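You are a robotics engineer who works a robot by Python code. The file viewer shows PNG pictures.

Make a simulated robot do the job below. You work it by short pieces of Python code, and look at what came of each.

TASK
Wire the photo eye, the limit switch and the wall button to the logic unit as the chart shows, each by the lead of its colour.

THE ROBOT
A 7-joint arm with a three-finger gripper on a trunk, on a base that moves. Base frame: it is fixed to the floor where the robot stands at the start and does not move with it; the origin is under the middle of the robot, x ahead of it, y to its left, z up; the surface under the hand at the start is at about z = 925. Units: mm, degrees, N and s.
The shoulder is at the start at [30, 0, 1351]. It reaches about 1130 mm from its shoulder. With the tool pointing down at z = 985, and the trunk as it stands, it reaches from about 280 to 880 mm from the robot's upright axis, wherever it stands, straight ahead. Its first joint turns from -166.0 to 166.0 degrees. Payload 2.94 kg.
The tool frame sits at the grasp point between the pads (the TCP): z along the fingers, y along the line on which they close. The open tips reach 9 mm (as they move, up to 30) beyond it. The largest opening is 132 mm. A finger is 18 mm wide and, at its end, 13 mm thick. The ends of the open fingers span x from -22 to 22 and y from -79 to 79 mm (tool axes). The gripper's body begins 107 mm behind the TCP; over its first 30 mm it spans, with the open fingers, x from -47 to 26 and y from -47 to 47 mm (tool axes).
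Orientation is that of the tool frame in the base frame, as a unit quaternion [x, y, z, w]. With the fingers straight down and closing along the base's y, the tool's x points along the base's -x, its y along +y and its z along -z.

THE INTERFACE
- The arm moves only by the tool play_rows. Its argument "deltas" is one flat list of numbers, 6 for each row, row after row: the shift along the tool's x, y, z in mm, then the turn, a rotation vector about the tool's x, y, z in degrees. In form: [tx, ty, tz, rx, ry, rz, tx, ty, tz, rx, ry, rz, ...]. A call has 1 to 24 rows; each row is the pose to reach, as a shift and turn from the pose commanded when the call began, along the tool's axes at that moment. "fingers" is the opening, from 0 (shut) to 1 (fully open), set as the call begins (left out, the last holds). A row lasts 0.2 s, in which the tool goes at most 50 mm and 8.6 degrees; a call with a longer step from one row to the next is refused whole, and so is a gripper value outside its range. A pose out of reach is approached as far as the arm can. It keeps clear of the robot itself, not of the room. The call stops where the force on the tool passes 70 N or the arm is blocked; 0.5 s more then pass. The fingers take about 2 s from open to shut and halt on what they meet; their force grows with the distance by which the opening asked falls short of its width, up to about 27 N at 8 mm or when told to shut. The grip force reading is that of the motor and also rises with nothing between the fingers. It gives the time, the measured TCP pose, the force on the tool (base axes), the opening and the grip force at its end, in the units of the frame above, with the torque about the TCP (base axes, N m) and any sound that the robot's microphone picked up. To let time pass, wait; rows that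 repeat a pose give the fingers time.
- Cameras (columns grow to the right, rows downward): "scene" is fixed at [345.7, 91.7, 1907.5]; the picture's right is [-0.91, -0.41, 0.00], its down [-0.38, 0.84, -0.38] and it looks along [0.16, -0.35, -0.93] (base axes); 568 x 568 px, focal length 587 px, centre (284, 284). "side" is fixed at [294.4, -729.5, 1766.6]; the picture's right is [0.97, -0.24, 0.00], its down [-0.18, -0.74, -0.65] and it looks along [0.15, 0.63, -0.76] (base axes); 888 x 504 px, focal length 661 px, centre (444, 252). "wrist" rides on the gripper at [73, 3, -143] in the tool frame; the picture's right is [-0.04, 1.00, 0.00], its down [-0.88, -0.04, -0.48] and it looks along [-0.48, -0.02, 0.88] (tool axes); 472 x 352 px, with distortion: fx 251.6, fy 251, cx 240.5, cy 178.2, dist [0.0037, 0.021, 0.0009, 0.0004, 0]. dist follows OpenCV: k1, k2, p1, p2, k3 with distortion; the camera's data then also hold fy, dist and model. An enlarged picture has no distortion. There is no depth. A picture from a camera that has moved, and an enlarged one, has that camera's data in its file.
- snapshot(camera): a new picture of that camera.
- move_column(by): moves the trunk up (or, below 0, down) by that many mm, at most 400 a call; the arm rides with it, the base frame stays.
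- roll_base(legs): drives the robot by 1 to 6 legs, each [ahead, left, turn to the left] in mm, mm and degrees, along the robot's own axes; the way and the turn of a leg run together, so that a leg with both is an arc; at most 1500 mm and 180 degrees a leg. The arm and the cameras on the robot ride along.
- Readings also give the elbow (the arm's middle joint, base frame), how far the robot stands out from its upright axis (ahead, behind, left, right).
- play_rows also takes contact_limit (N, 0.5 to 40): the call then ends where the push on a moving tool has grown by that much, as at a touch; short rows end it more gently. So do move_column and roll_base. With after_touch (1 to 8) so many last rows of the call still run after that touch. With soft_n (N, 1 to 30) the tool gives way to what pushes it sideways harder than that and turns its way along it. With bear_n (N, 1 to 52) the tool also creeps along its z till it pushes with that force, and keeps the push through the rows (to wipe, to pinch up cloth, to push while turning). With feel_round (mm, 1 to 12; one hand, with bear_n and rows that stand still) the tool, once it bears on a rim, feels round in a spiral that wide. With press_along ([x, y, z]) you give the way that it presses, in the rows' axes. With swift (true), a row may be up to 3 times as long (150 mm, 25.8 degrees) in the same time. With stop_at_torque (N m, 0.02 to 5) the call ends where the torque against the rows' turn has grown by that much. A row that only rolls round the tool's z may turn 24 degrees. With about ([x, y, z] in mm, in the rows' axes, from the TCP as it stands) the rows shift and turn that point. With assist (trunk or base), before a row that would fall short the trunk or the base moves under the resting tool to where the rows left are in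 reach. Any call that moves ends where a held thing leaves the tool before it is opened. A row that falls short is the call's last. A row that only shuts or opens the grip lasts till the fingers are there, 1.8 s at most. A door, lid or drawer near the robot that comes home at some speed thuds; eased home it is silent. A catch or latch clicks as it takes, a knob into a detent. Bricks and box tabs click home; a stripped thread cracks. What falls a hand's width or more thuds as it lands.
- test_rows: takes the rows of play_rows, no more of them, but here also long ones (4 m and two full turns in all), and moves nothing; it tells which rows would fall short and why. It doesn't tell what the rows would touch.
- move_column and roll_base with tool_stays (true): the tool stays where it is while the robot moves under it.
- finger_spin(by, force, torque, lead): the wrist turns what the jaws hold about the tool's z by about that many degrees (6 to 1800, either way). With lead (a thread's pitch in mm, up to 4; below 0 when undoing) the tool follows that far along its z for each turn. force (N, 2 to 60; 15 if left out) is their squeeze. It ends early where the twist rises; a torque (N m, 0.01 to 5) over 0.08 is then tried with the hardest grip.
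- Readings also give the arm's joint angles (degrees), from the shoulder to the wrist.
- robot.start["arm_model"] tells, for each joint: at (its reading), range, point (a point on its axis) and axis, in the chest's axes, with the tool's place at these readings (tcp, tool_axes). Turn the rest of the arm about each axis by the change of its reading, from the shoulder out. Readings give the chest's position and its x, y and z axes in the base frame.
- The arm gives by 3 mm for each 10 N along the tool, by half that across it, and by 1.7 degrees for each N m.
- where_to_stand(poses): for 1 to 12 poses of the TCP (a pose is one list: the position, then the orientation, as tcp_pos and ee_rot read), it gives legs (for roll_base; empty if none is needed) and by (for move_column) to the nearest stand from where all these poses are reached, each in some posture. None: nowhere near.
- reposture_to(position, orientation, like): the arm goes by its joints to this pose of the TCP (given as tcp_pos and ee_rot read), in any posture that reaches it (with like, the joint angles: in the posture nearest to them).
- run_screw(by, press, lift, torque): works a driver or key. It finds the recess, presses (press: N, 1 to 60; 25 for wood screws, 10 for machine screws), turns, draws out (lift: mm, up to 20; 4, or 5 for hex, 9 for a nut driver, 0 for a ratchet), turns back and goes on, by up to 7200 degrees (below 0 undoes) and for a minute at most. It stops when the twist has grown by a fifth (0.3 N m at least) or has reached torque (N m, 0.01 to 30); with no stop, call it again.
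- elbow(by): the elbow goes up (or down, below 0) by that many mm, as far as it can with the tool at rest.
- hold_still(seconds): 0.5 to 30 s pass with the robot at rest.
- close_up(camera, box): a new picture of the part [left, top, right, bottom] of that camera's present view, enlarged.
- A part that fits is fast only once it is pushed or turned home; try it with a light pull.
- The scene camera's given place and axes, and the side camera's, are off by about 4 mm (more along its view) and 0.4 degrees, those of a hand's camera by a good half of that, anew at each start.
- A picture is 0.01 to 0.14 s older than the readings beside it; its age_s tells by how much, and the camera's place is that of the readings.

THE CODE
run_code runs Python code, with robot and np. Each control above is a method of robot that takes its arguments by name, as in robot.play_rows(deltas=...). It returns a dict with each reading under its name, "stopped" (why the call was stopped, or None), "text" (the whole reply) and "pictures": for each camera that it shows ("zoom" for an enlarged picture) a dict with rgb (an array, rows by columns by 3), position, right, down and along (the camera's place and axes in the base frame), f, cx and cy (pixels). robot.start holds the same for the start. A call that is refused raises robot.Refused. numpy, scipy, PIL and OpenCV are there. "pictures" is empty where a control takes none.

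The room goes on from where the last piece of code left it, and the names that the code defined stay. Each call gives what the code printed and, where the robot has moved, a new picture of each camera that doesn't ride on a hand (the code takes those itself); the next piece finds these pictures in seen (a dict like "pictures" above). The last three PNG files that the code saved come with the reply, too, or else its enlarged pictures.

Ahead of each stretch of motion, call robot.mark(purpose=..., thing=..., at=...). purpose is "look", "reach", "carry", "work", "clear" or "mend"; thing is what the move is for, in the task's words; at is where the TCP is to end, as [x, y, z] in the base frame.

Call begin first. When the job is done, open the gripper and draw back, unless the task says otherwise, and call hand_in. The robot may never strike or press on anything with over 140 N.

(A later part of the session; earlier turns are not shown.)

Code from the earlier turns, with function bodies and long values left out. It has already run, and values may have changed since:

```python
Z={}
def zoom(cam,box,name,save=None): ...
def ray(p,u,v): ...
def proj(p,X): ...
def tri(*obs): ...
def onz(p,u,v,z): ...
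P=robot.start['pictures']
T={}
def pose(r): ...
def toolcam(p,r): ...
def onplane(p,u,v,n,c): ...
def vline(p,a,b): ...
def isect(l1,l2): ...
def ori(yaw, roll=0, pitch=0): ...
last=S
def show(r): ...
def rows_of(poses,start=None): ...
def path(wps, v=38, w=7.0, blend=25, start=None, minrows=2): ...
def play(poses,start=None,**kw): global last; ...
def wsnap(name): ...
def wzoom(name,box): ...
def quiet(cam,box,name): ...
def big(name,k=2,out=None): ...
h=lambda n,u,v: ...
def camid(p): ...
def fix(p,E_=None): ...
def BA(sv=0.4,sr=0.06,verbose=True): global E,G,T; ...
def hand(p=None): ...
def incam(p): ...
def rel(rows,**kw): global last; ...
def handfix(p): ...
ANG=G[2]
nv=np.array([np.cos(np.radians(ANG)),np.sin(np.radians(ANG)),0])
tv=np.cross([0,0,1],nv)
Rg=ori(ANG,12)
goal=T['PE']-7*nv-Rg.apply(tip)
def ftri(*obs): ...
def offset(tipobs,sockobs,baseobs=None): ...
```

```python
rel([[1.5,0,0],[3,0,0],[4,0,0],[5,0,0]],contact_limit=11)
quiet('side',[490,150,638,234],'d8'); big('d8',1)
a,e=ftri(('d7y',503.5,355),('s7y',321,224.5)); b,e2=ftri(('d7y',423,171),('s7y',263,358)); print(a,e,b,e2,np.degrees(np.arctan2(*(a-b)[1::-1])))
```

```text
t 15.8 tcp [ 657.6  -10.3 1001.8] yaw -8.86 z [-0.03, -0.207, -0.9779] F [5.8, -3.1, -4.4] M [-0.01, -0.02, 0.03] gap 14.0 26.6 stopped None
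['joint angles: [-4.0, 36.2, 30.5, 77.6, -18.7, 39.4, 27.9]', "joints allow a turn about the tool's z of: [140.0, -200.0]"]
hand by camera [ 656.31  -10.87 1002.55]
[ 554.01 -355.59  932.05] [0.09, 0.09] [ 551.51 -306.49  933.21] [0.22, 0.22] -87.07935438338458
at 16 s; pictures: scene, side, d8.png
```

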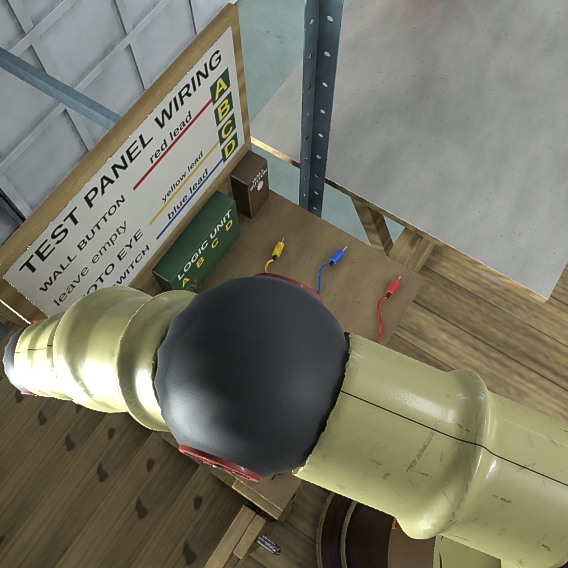

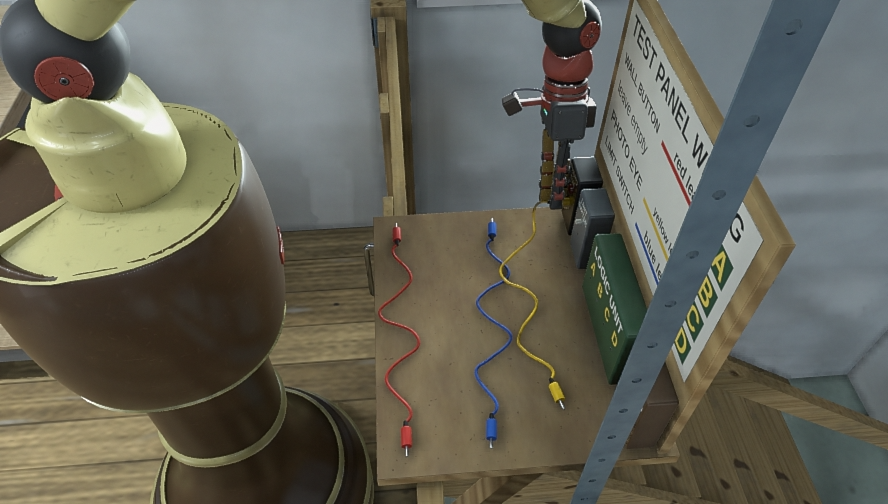

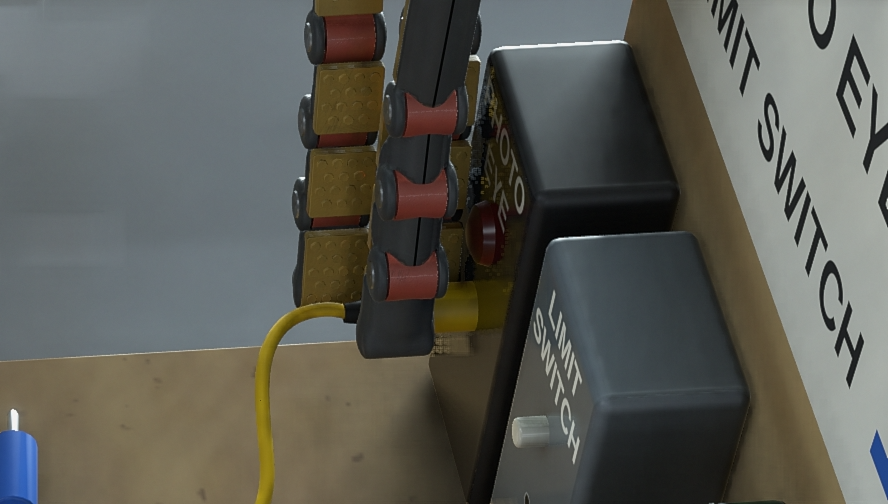

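```python
def hd(deg): return np.array([np.cos(np.radians(deg)),np.sin(np.radians(deg)),0])
def est():
    t,Rr=pose(last); t2,R2=hand(); return (t+[0,0,-1.0]+t2)/2,Rr
def lst(x): return [round(float(v),1) for v in x]
t,Rr=est()
robot.mark(purpose='clear',thing='yellow lead in the photo eye',at=lst(t+Rr.apply([8,0,-22])))
rel([[-1,0,0],[-1,0,0],[-1,0,0],[3,0,-7],[8,0,-22]],fingers=0.25)
yaw=-87.1; g=a-38*hd(yaw); g[2]=954.6
robot.mark(purpose='reach',thing='yellow lead, other plug',at=lst(g))
st=est()
ps=path([(st[0]-35*nv-15*tv+[0,0,25],ori(-18,8)),(g+[0,10,70],ori(yaw)),(g+[0,0,22],ori(yaw))],v=38,w=7.5,blend=25,start=st)
print(len(ps)); r=play(ps,start=st); print(hand()[0],g)
quiet('wrist',[180,115,300,205],'w9a'); big('w9a')
quiet('side',[480,340,628,424],'d9'); big('d9',1)
quiet('scene',[85,330,180,425],'s9'); big('s9',1)
```

```text
t 17.3 tcp [ 647.3   -4.  1026.7] yaw -8.85 z [-0.028, -0.2072, -0.9779] F [-0.7, -0.4, -0.2] M [0.03, 0.0, 0.02] gap 33.2 0.1 stopped None
['joint angles: [-4.6, 33.3, 30.6, 79.7, -18.4, 40.3, 28.1]', "joints allow a turn about the tool's z of: [140.0, -200.0]"]
hand by camera [ 644.37   -3.45 1024.68]
14
t 21.1 tcp [ 553.2 -318.2  977. ] yaw -87.24 z [-0.0056, -0.003, -1.0] F [-0.9, -0.4, 0.1] M [0.02, -0.03, 0.0] gap 33.2 0.0 stopped None
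['joint angles: [31.3, 35.1, 33.7, 79.0, -0.4, 32.3, 56.3]', "joints allow a turn about the tool's z of: [110.0, -220.0]"]
[ 553.14 -317.02  975.46] [ 552.09 -317.64  954.6 ]
at 21 s; pictures: scene, side, w9a.png, d9.png, s9.png
```

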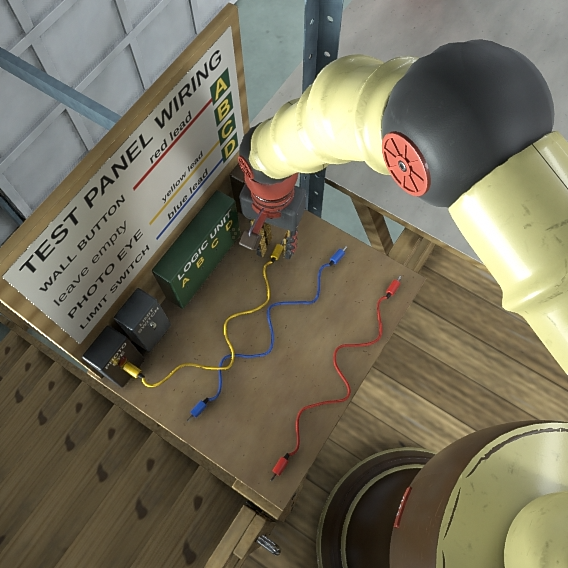

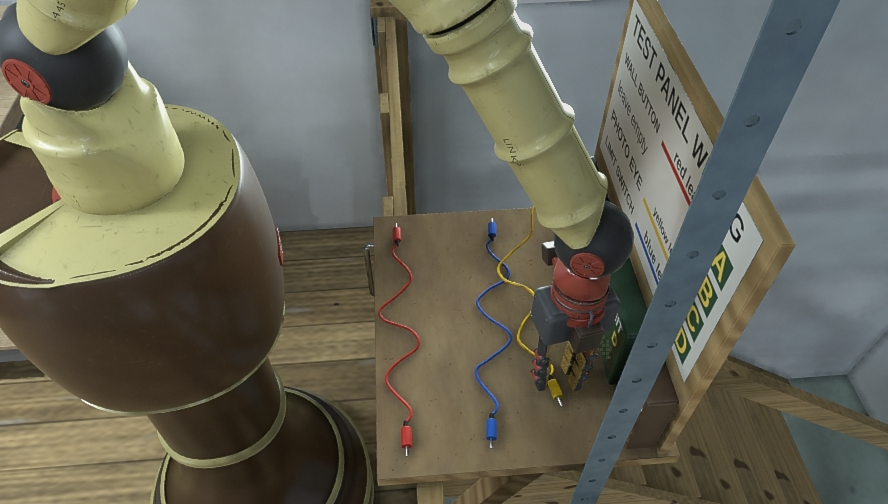

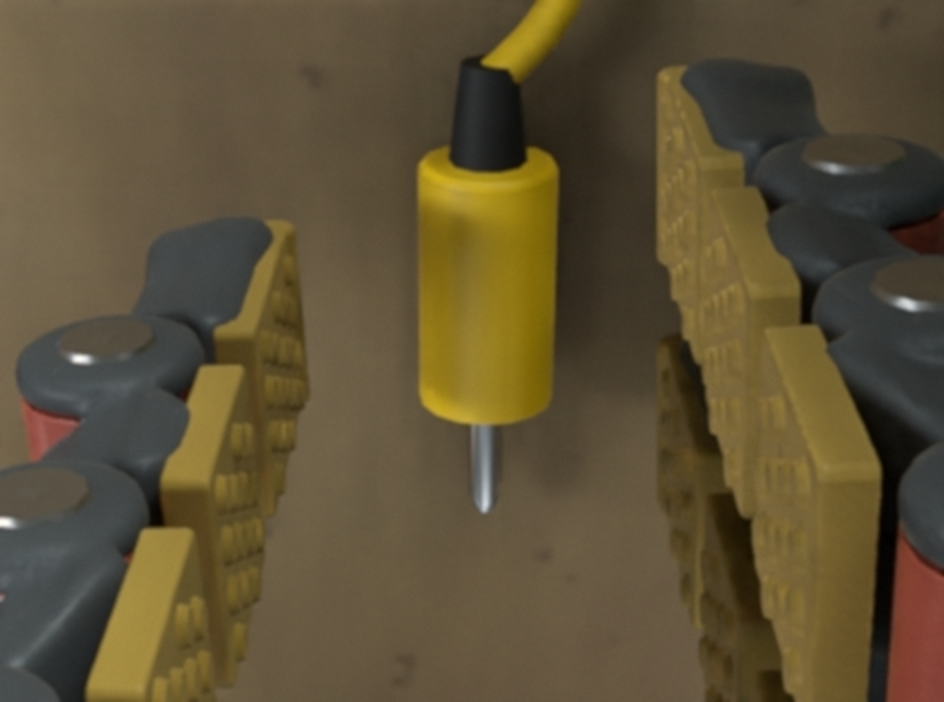

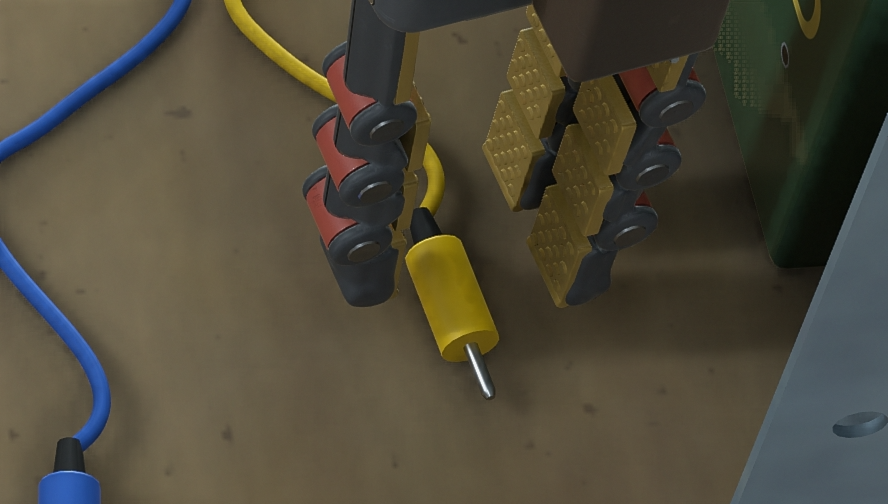

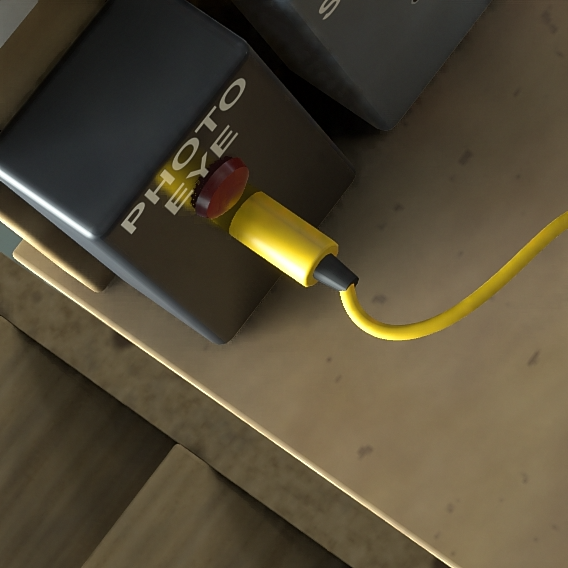

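```python
def plug_in_hand(name,tipuv,bootuv,sides,zh=None):
    c=incam(Z[name]); t,Rr=est(); zh=zh or t[2]; up=Rr.inv().apply([0,0,1.]); cc=932.3-zh
    f=lambda uv: onplane(c,*h('',*uv)[1:],up,cc)
    a,b=f(tipuv),f(bootuv); s=[f(x) for x in sides]; rear=(s[0]+s[1])/2; front=(s[2]+s[3])/2
    dd=rear-a; ang=np.degrees(np.arctan2(dd[1],dd[0]))
    print('zh',zh,'tip',a,'boot',b,'len',np.linalg.norm(a-b),'w',np.linalg.norm(s[0]-s[1]),np.linalg.norm(s[2]-s[3]),'rear',rear,'front',front,'rz',ang)
    u=dd/np.linalg.norm(dd); u[2]=0
    mv=a+38.2*u-np.array([0,0,22.0]); print('move',mv); return mv,ang
mv,ang=plug_in_hand('w9a',(485,511),(490,69),[(417,172),(559,170),(420,396),(552,394)])
print(ftri(('d9',490.5,397),h('w9a',485,511)),onz(fix(Z['d9']),490.5,397,932.3))
t,Rr=est(); print(proj(fix(Z['d9']),t+Rr.apply([[-22.3,16.7,27.5],[-9.3,-16.7,27.5],[4,16.7,27.5],[22,16.7,27.5]])))
```

```text
zh 975.7285140964615 tip [-31.26  -0.65  43.52] boot [18.05  1.82 43.37] len 49.368301722047796 w 14.226057631391262 14.026634567297867 rear [ 7.66  1.22 43.4 ] front [-17.17   0.02  43.48] rz 2.7434309829046795
move [ 6.9   1.18 21.52]
(array([ 553.49, -349.5 ,  929.58]), [0.13, 0.13]) [ 552.51 -350.71  932.3 ]
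[[556.93 303.07]
 [400.59 291.14]
 [511.53 206.74]
 [481.38 142.75]]
at 21 s; pictures: none, as the robot has not moved
```

```python
def descend(mv,ang):
    return rel([[mv[0]*a,mv[1]*a,mv[2]*b,0,0,ang*a] for a,b in[(.4,.2),(.85,.5),(1,.8),(1,.95),(1,1)]])
descend([6.9,1.2,21.2],2.7)
quiet('wrist',[180,115,300,205],'w10a'); big('w10a')
quiet('side',[480,340,628,424],'d10'); big('d10',1)
```

```text
t 22.3 tcp [ 553.5 -309.9  955.8] yaw -89.84 z [-0.0085, 0.0056, -0.9999] F [0.6, -0.3, -0.6] M [0.01, 0.02, 0.02] gap 33.2 0.0 stopped None
['joint angles: [30.8, 36.9, 34.3, 78.2, 0.0, 30.8, 59.0]', "joints allow a turn about the tool's z of: [110.0, -230.0]"]
hand by camera [ 553.32 -309.65  953.83]
at 22 s; pictures: scene, side, w10a.png, d10.png
```

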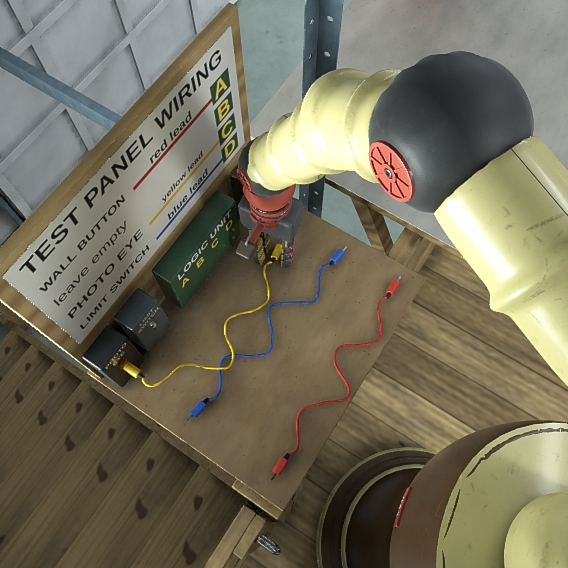

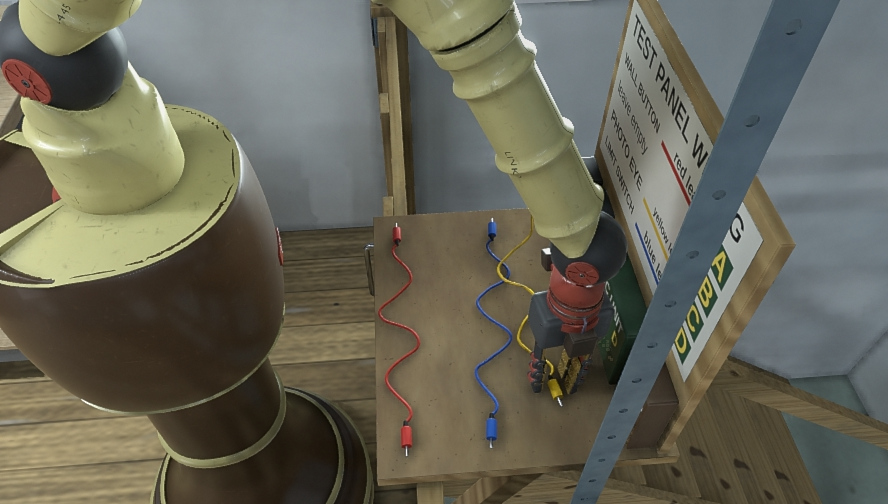

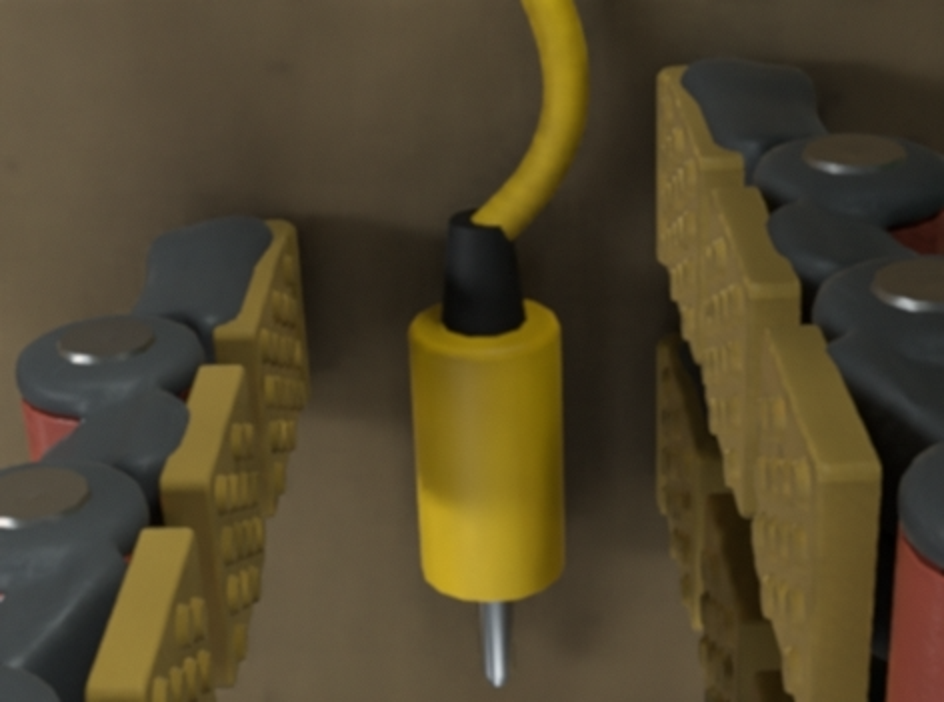

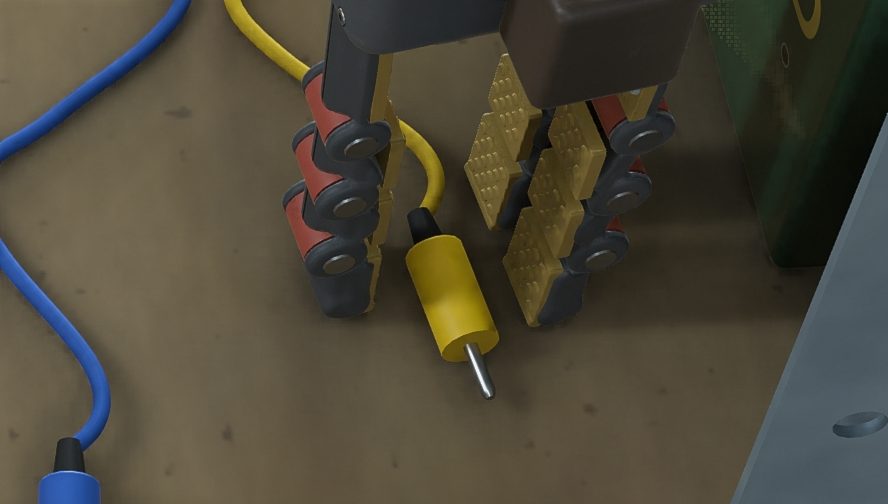

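```python
r=rel([[-0.5,0.2,0]]*5,fingers=0)
assert 12<r['finger_gap']<15.5
TIP=np.array([-38.5,-0.2,22.4])
st=est(); Rg=ori(ANG,0); goal=T['C']-6*nv-Rg.apply(TIP)+[0,0,.3]; print(goal)
robot.mark(purpose='carry',thing='yellow lead to logic unit C',at=lst(goal))
ps=path([(st[0]+[0,2,25],ori(-85)),(goal-16*nv,ori(ANG-8)),(goal,Rg)],v=20,w=7.5,blend=12,start=st)
print(len(ps)); r=play(ps,start=st); print(hand()[0])
def around(cam,X,name):
    u,v=proj(fix(P[cam]),X); w,hh=(148,84) if cam=='side' else (95,95)
    l,tp=int(u-w/2),int(v-hh/2); quiet(cam,[l,tp,l+w,tp+hh],name); big(name,1)
def look(i,X):
    quiet('wrist',[180,135,300,225],f'w{i}a'); big(f'w{i}a'); around('side',X,f'd{i}'); around('scene',X,f's{i}')
look(11,T['C']-15*nv)
```

```text
t 24.3 tcp [ 553.3 -310.4  955.9] yaw -89.68 z [-0.0056, -0.0028, -1.0] F [0.7, 0.4, 0.1] M [-0.01, 0.03, -0.02] gap 13.5 27.1 stopped None
['mean force: [0.36, -0.22, -0.19]', 'joint angles: [30.7, 36.7, 34.5, 78.4, -0.5, 30.3, 59.6]', "joints allow a turn about the tool's z of: [110.0, -230.0]"]
hand by camera [ 553.31 -310.26  953.77]
[ 597.18 -257.69 1002.42]
14
t 27.6 tcp [ 596.5 -258.1 1003.1] yaw -9.40 z [-0.0017, 0.0041, -1.0] F [0.4, -0.4, 0.4] M [0.02, 0.0, -0.02] gap 13.5 27.1 stopped None
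['joint angles: [24.8, 33.7, 32.5, 78.6, 0.6, 35.2, -15.8]', "joints allow a turn about the tool's z of: [180.0, -150.0]"]
[ 596.56 -257.83 1002.88]
at 28 s; pictures: scene, side, w11a.png, d11.png, s11.png
```

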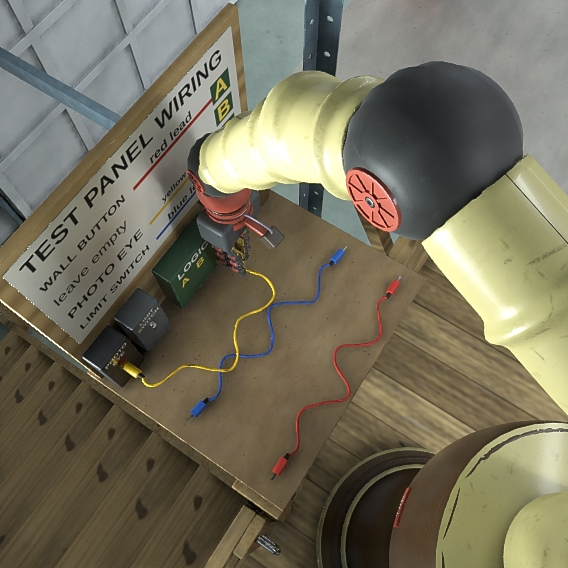

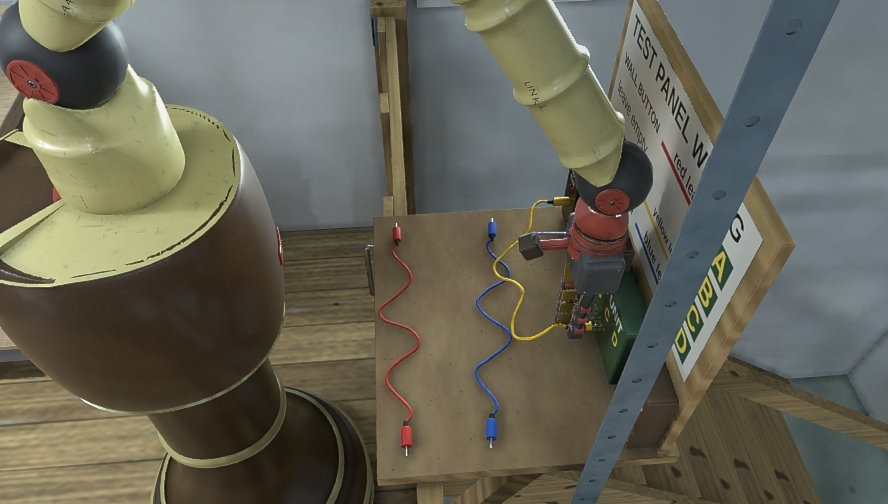

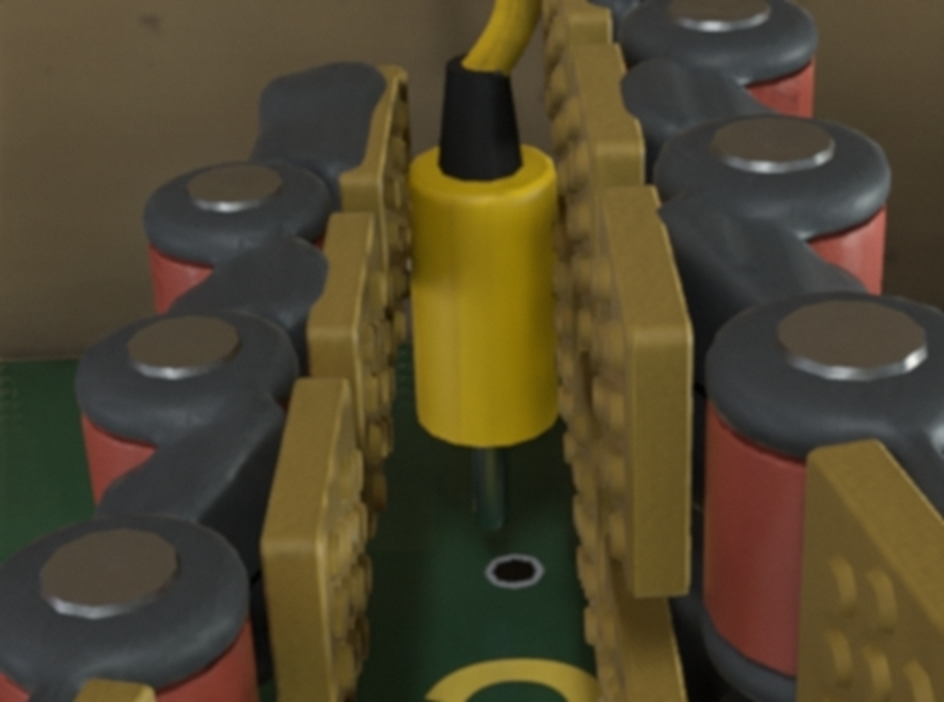

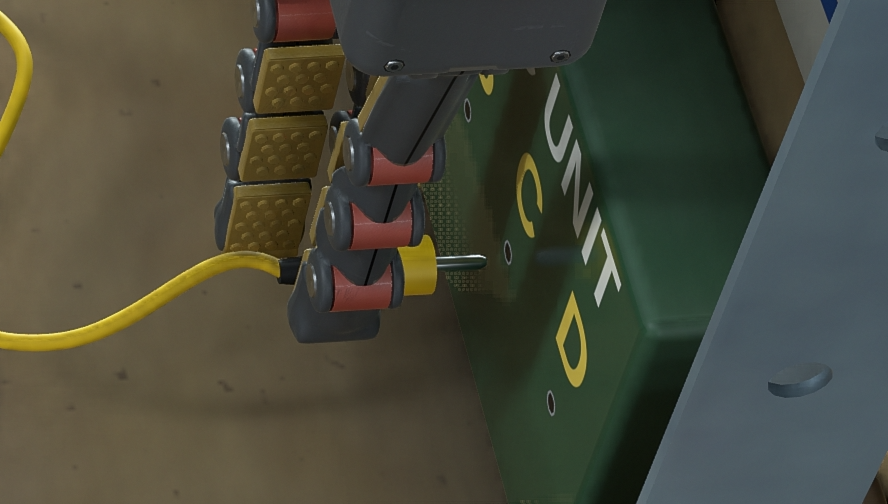

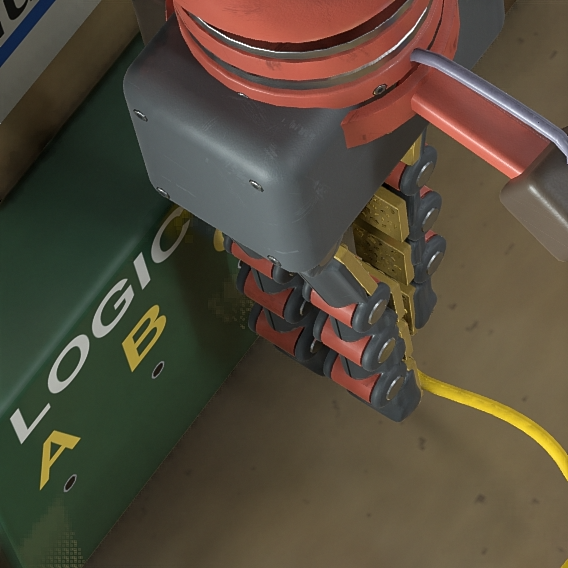

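```python
d=offset([('d11',487,261),h('w11a',492,529)],[('d11',508,252.5),h('w11a',514.5,571)])
assert abs(d[1])<3.5 and abs(d[2])<2.5
t,Rr=est()
robot.mark(purpose='work',thing='yellow lead into logic unit C',at=lst(t+Rr.apply(d+[-14,0,0])))
rel([[-1,d[1]*.7,d[2]*.7]]+[[d[0]+x,d[1],d[2]] for x in (3,1.5,0,-2,-4,-6.5)],contact_limit=7)
look(12,T['C']-15*nv)
```

```text
res [0.55, 0.55] [0.49, 0.49] sock [ 642.25 -263.69  978.2 ] offset n,t,z [ 5.6   2.13 -0.24] tool [-5.58  2.16  0.23] tip in tool [-40.51  -0.56  24.34]
t 29.4 tcp [ 606.  -258.6 1002.3] yaw -9.52 z [-0.0055, 0.0065, -1.0] F [-3.4, -0.3, 0.4] M [-0.03, 0.1, 0.02] gap 13.5 27.2 stopped None
['joint angles: [24.3, 35.2, 31.6, 76.8, 0.5, 36.6, -15.2]', "joints allow a turn about the tool's z of: [180.0, -150.0]"]
hand by camera [ 606.22 -257.85 1002.43]
at 29 s; pictures: scene, side, w12a.png, d12.png, s12.png
```

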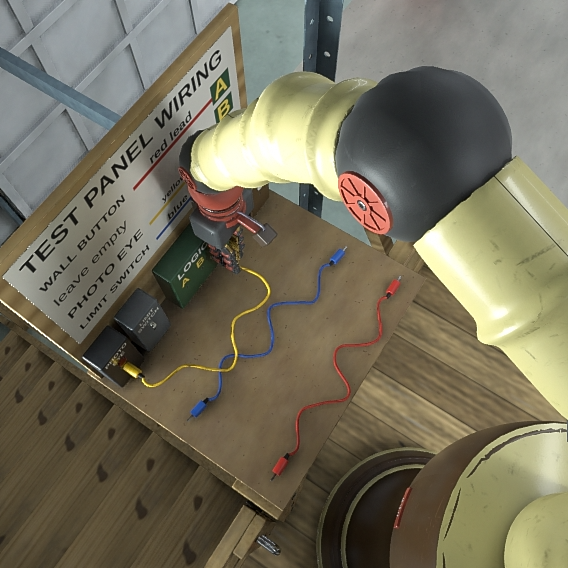

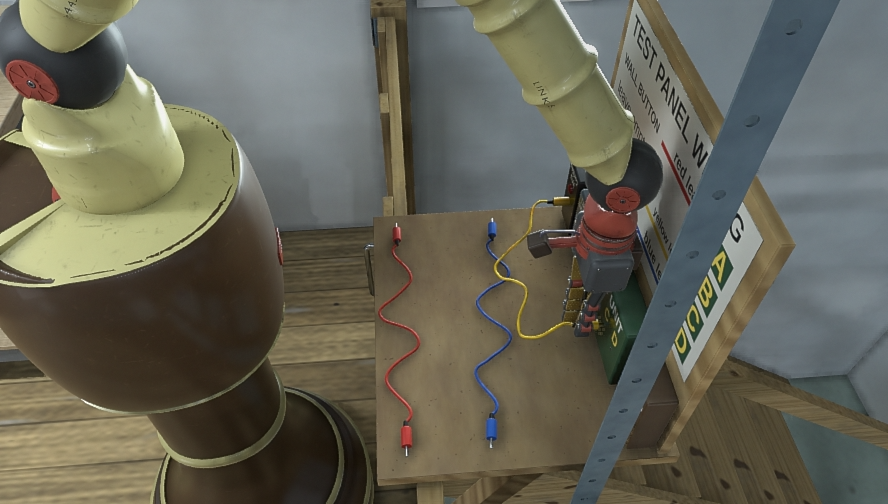

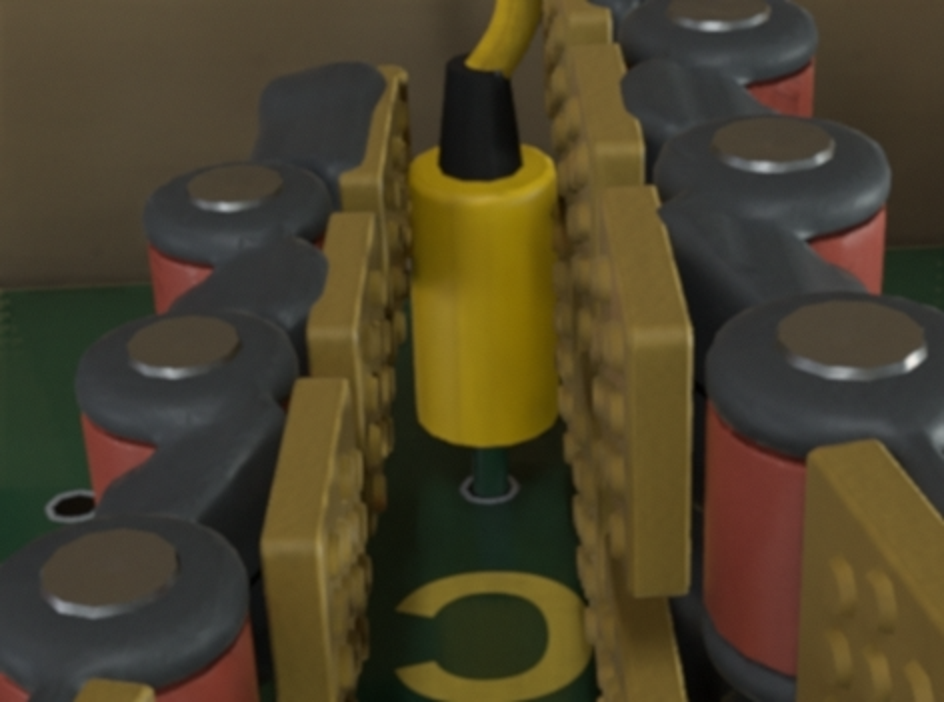

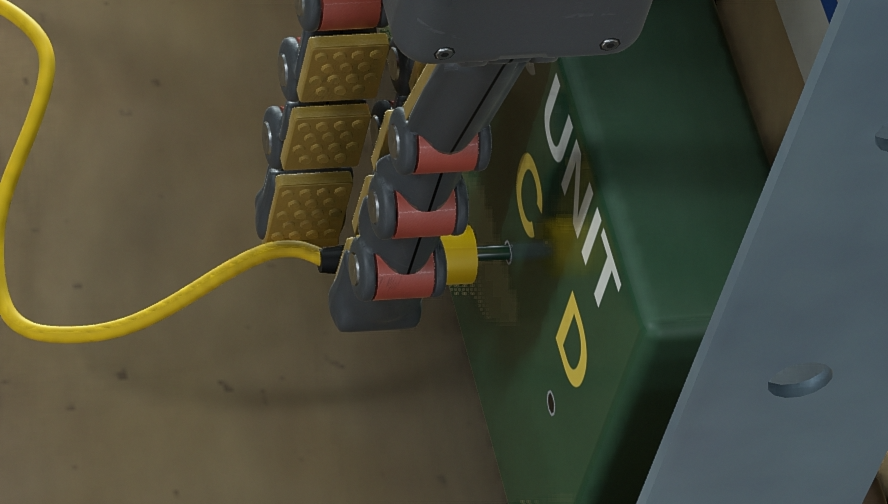

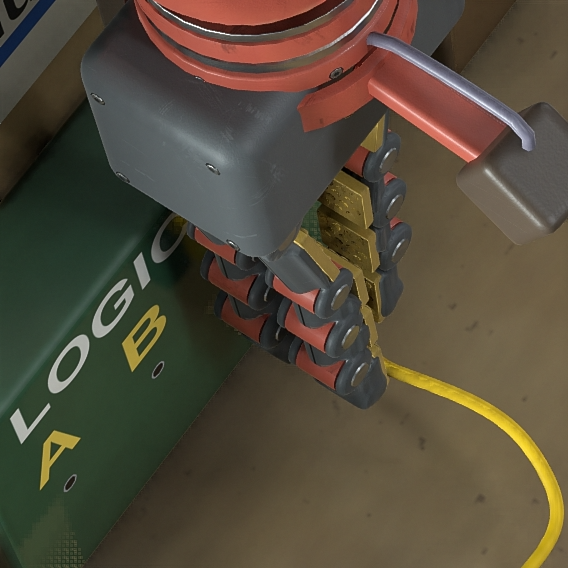

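```python
def home(dz=0.2):
    r=rel([[-x,0,dz] for x in (2.5,5,7.5,10,12,13)],contact_limit=18)
    if 'snap' in r['text']:
        rel([[x,0,0] for x in (3,6,7.5,8.2)],contact_limit=18)
home()
look(13,T['C']-15*nv)
```

```text
t 30.8 tcp [ 618.3 -259.3 1003.5] yaw -9.40 z [-0.0133, 0.0091, -0.9999] F [-12.5, 2.6, 3.5] M [0.03, 0.18, 0.01] gap 13.5 27.1 stopped None
['joint angles: [24.0, 37.0, 30.7, 74.7, 0.3, 38.4, -14.9]', "joints allow a turn about the tool's z of: [180.0, -150.0]", 'heard: snap']
hand by camera [ 616.18 -258.41 1002.29]
t 31.8 tcp [ 617.9 -259.2 1003. ] yaw -9.40 z [0.0005, 0.006, -1.0] F [5.1, -0.8, -2.1] M [0.0, 0.0, 0.03] gap 13.5 26.7 stopped None
['joint angles: [24.2, 35.7, 31.4, 76.0, 0.6, 36.6, -15.3]', "joints allow a turn about the tool's z of: [180.0, -150.0]"]
hand by camera [ 616.47 -259.55 1003.94]
at 32 s; pictures: scene, side, w13a.png, d13.png, s13.png
```

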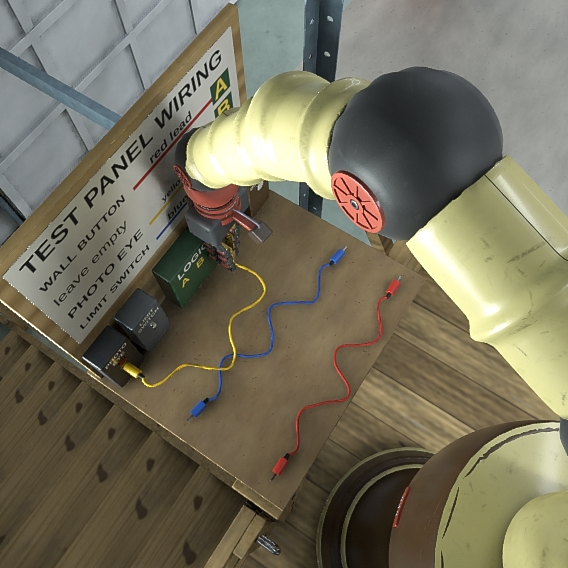

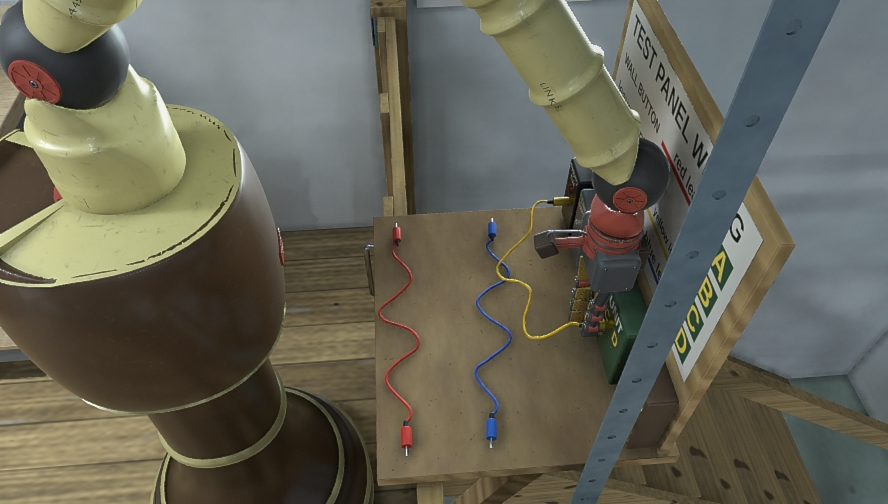

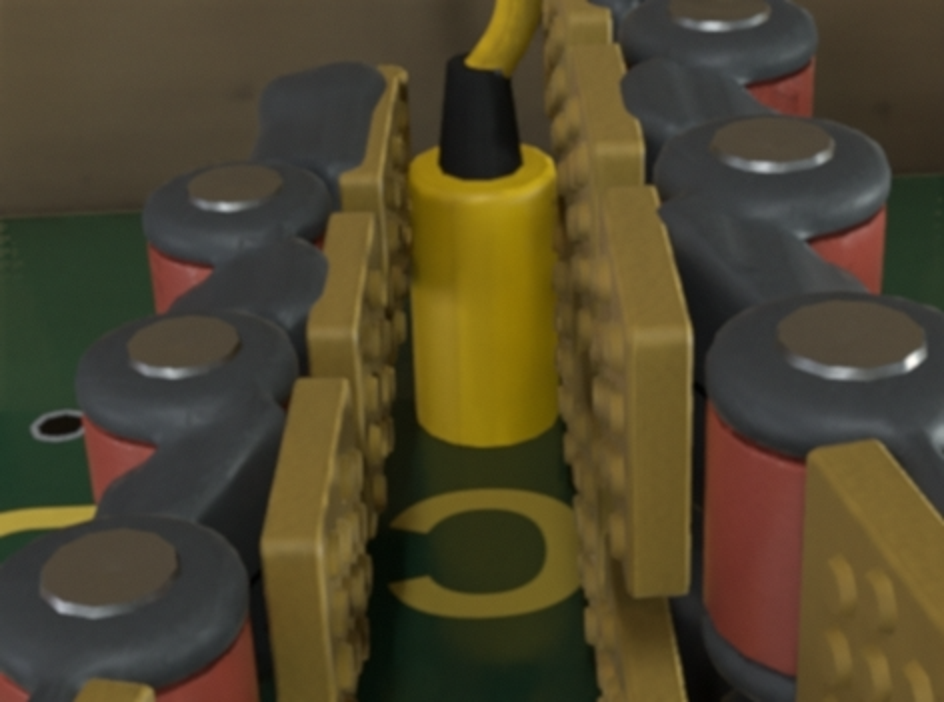

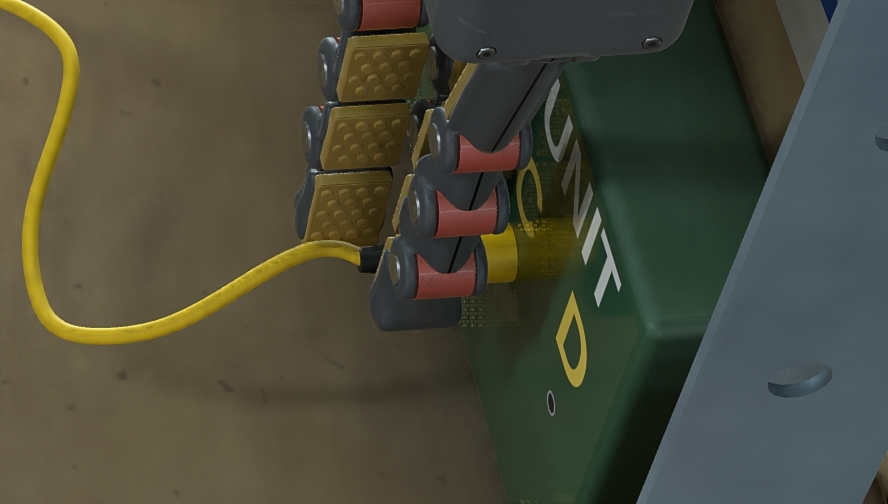

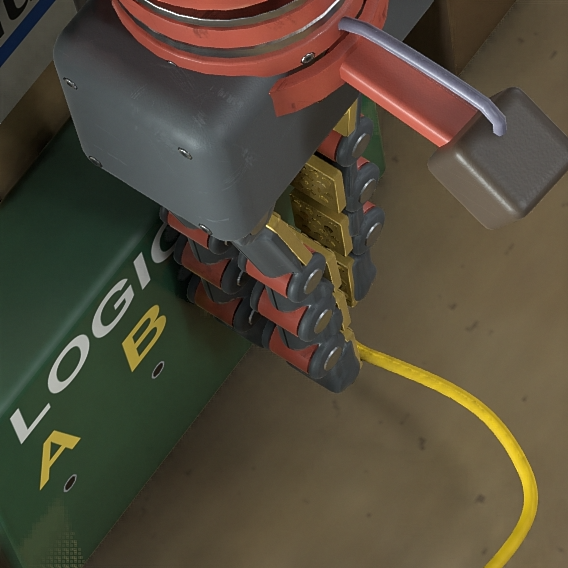

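```python
zoom('scene',[315,225,410,320],'s14r')
zoom('side',[455,390,603,474],'d14r')
zoom('scene',[145,355,240,450],'s14l')
```

```text
at 32 s; pictures: s14r.png, d14r.png, s14l.png
```

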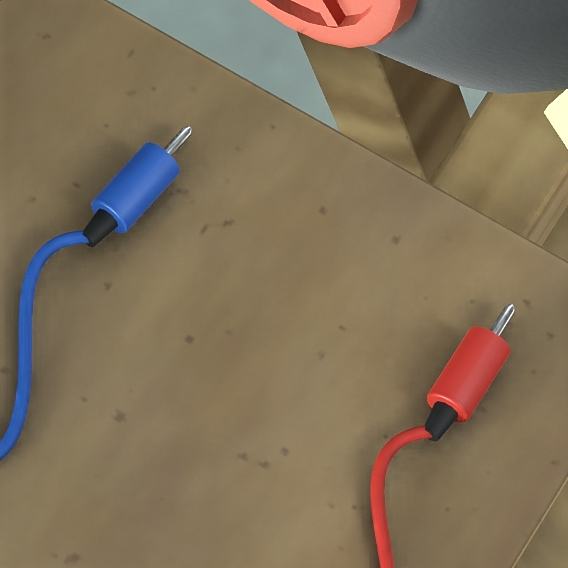

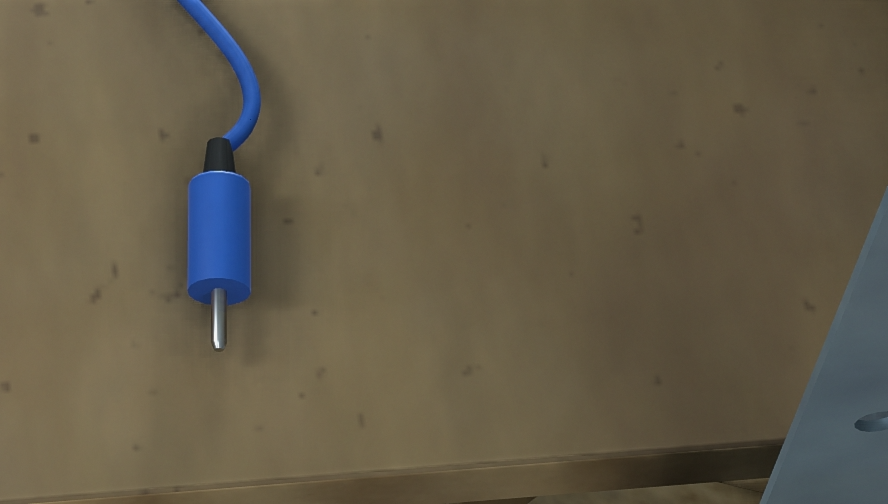

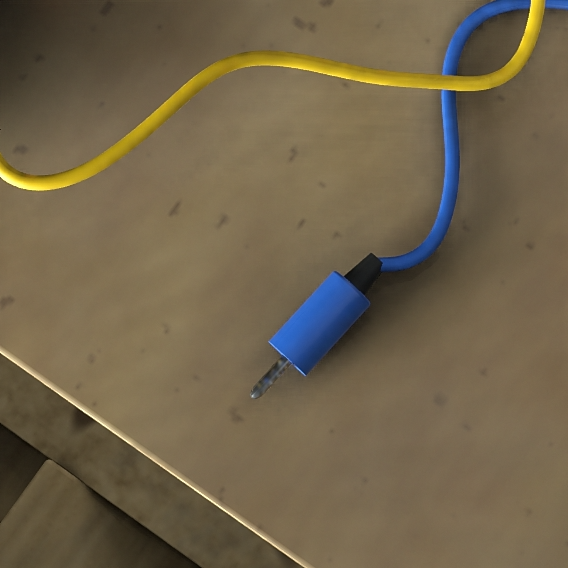

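```python
def release(thing,f=0.25):
    t,Rr=est()
    robot.mark(purpose='clear',thing=thing,at=lst(t+Rr.apply([8,0,-22])))
    rel([[-1,0,0],[-1,0,0],[-1,0,0],[3,0,-7],[8,0,-22]],fingers=f)
def heading(k): d=T[k+'_tip']-T[k+'_boot']; return np.degrees(np.arctan2(d[1],d[0]))
release('yellow lead in logic unit C')
yaw=heading('bR'); g=T['bR_tip']-38.3*hd(yaw); g[2]=954.6; print(yaw,g)
robot.mark(purpose='reach',thing='blue lead, right plug',at=lst(g))
st=est()
ps=path([(st[0]-35*nv-15*tv+[0,0,12],ori(-22)),(g+[8,4,60],ori(yaw+3)),(g+[0,0,22],ori(yaw))],v=30,w=7.5,blend=22,start=st)
print(len(ps)); r=play(ps,start=st); print(hand()[0],g)
quiet('wrist',[180,115,300,205],'w15a'); big('w15a')
wsnap('w15')
around('side',g-[0,0,10],'d15')
```

```text
t 33.3 tcp [ 604.7 -257.7 1025.5] yaw -9.40 z [0.0025, 0.0058, -1.0] F [0.5, 1.1, 1.1] M [0.02, -0.03, 0.0] gap 32.5 0.1 stopped None
['joint angles: [24.3, 32.6, 31.5, 78.4, 0.6, 37.3, -15.4]', "joints allow a turn about the tool's z of: [180.0, -150.0]"]
hand by camera [ 604.43 -256.85 1024.64]
-106.13787543992429 [ 451.51 -349.59  954.6 ]
16
t 36.8 tcp [ 452.3 -351.5  977.8] yaw -105.94 z [-0.0048, -0.0036, -1.0] F [-0.7, -0.4, 0.0] M [0.01, 0.03, -0.01] gap 32.5 0.1 stopped None
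['joint angles: [39.7, 27.7, 38.4, 87.6, -0.4, 26.0, 66.6]', "joints allow a turn about the tool's z of: [100.0, -240.0]"]
[ 452.55 -350.86  975.73] [ 451.51 -349.59  954.6 ]
at 37 s; pictures: scene, side, w15a.png, w15.png, d15.png
```

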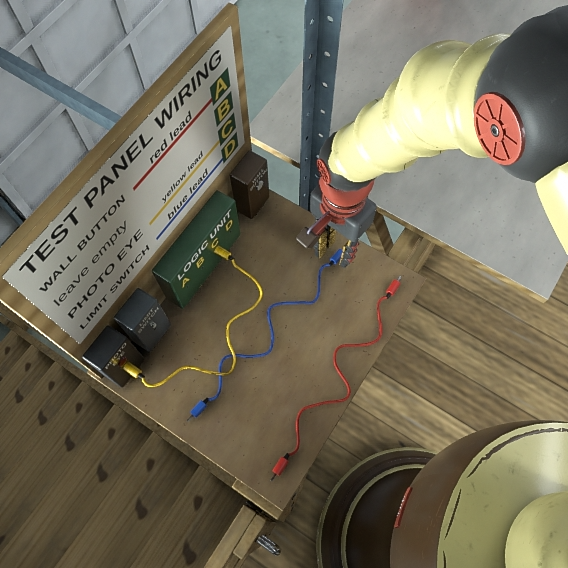

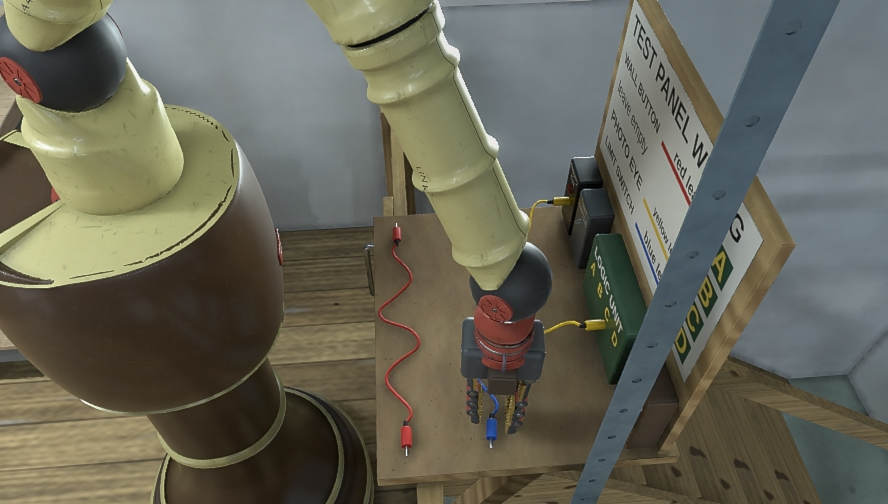

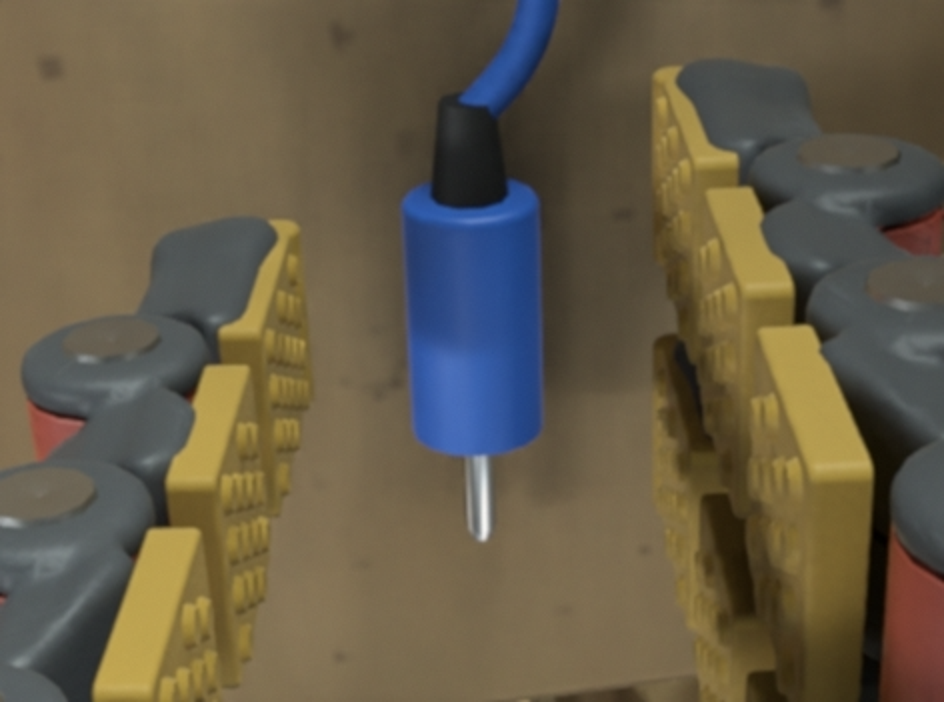

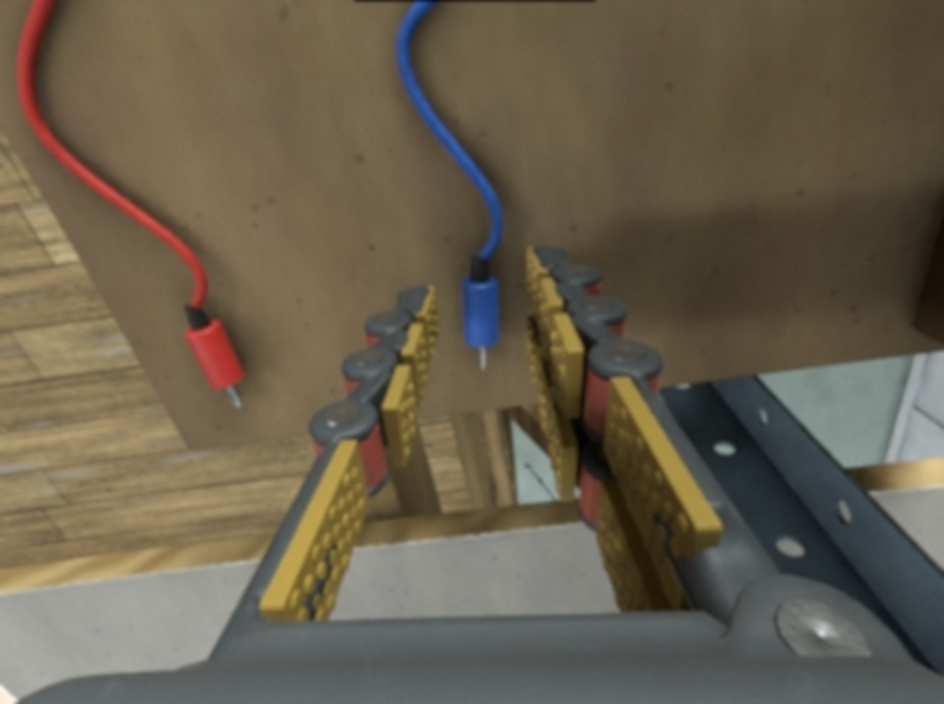

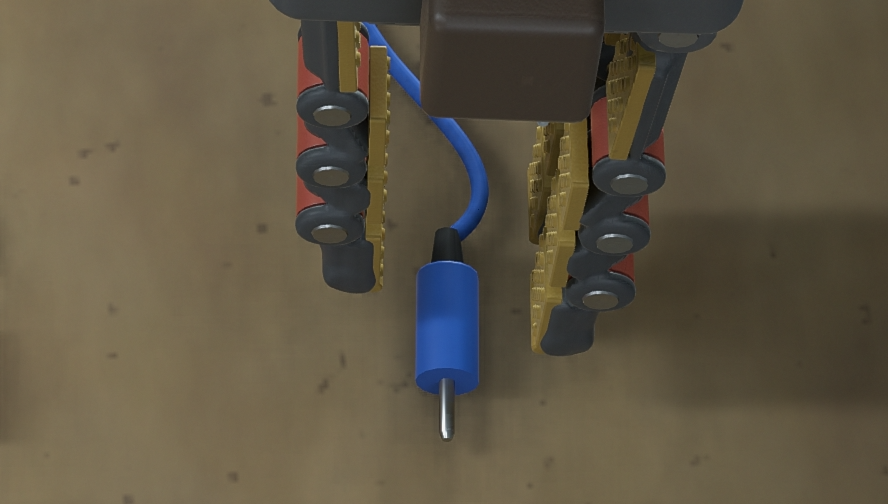

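```python
mv,ang=plug_in_hand('w15a',(481.5,540),(467,105),[(402,207),(540,202),(413,429),(543,423)])
print('post edge',isect(vline(fix(Z['s_post']),(234,0),(222,415)),vline(fix(Z['w15']),(757/2,377/2),(943/2,545/2))))
assert np.abs(mv[:2]).max()<5 and 20<mv[2]<24
descend(mv-[0.3,0,0.2],ang)
quiet('wrist',[180,115,300,205],'w16a'); big('w16a')
```

```text
zh 976.2652456881282 tip [-35.24  -1.21  44.14] boot [14.39 -0.6  43.9 ] len 49.63687577805588 w 13.994010744276329 13.991058274525571 rear [ 4.02 -0.66 43.95] front [-21.09  -1.01  44.07] rz 0.7956905296466106
move [ 2.95 -0.68 22.14]
post edge [ 551.52 -418.46]
t 38.0 tcp [ 452.8 -347.2  956. ] yaw -106.83 z [-0.0072, -0.0004, -1.0] F [-0.1, 0.3, -1.0] M [-0.02, -0.01, -0.04] gap 32.5 0.1 stopped None
['joint angles: [39.4, 29.8, 39.2, 86.6, -0.5, 24.5, 68.0]', "joints allow a turn about the tool's z of: [100.0, -240.0]"]
hand by camera [ 453.71 -347.3   956.67]
at 38 s; pictures: scene, side, w16a.png
```

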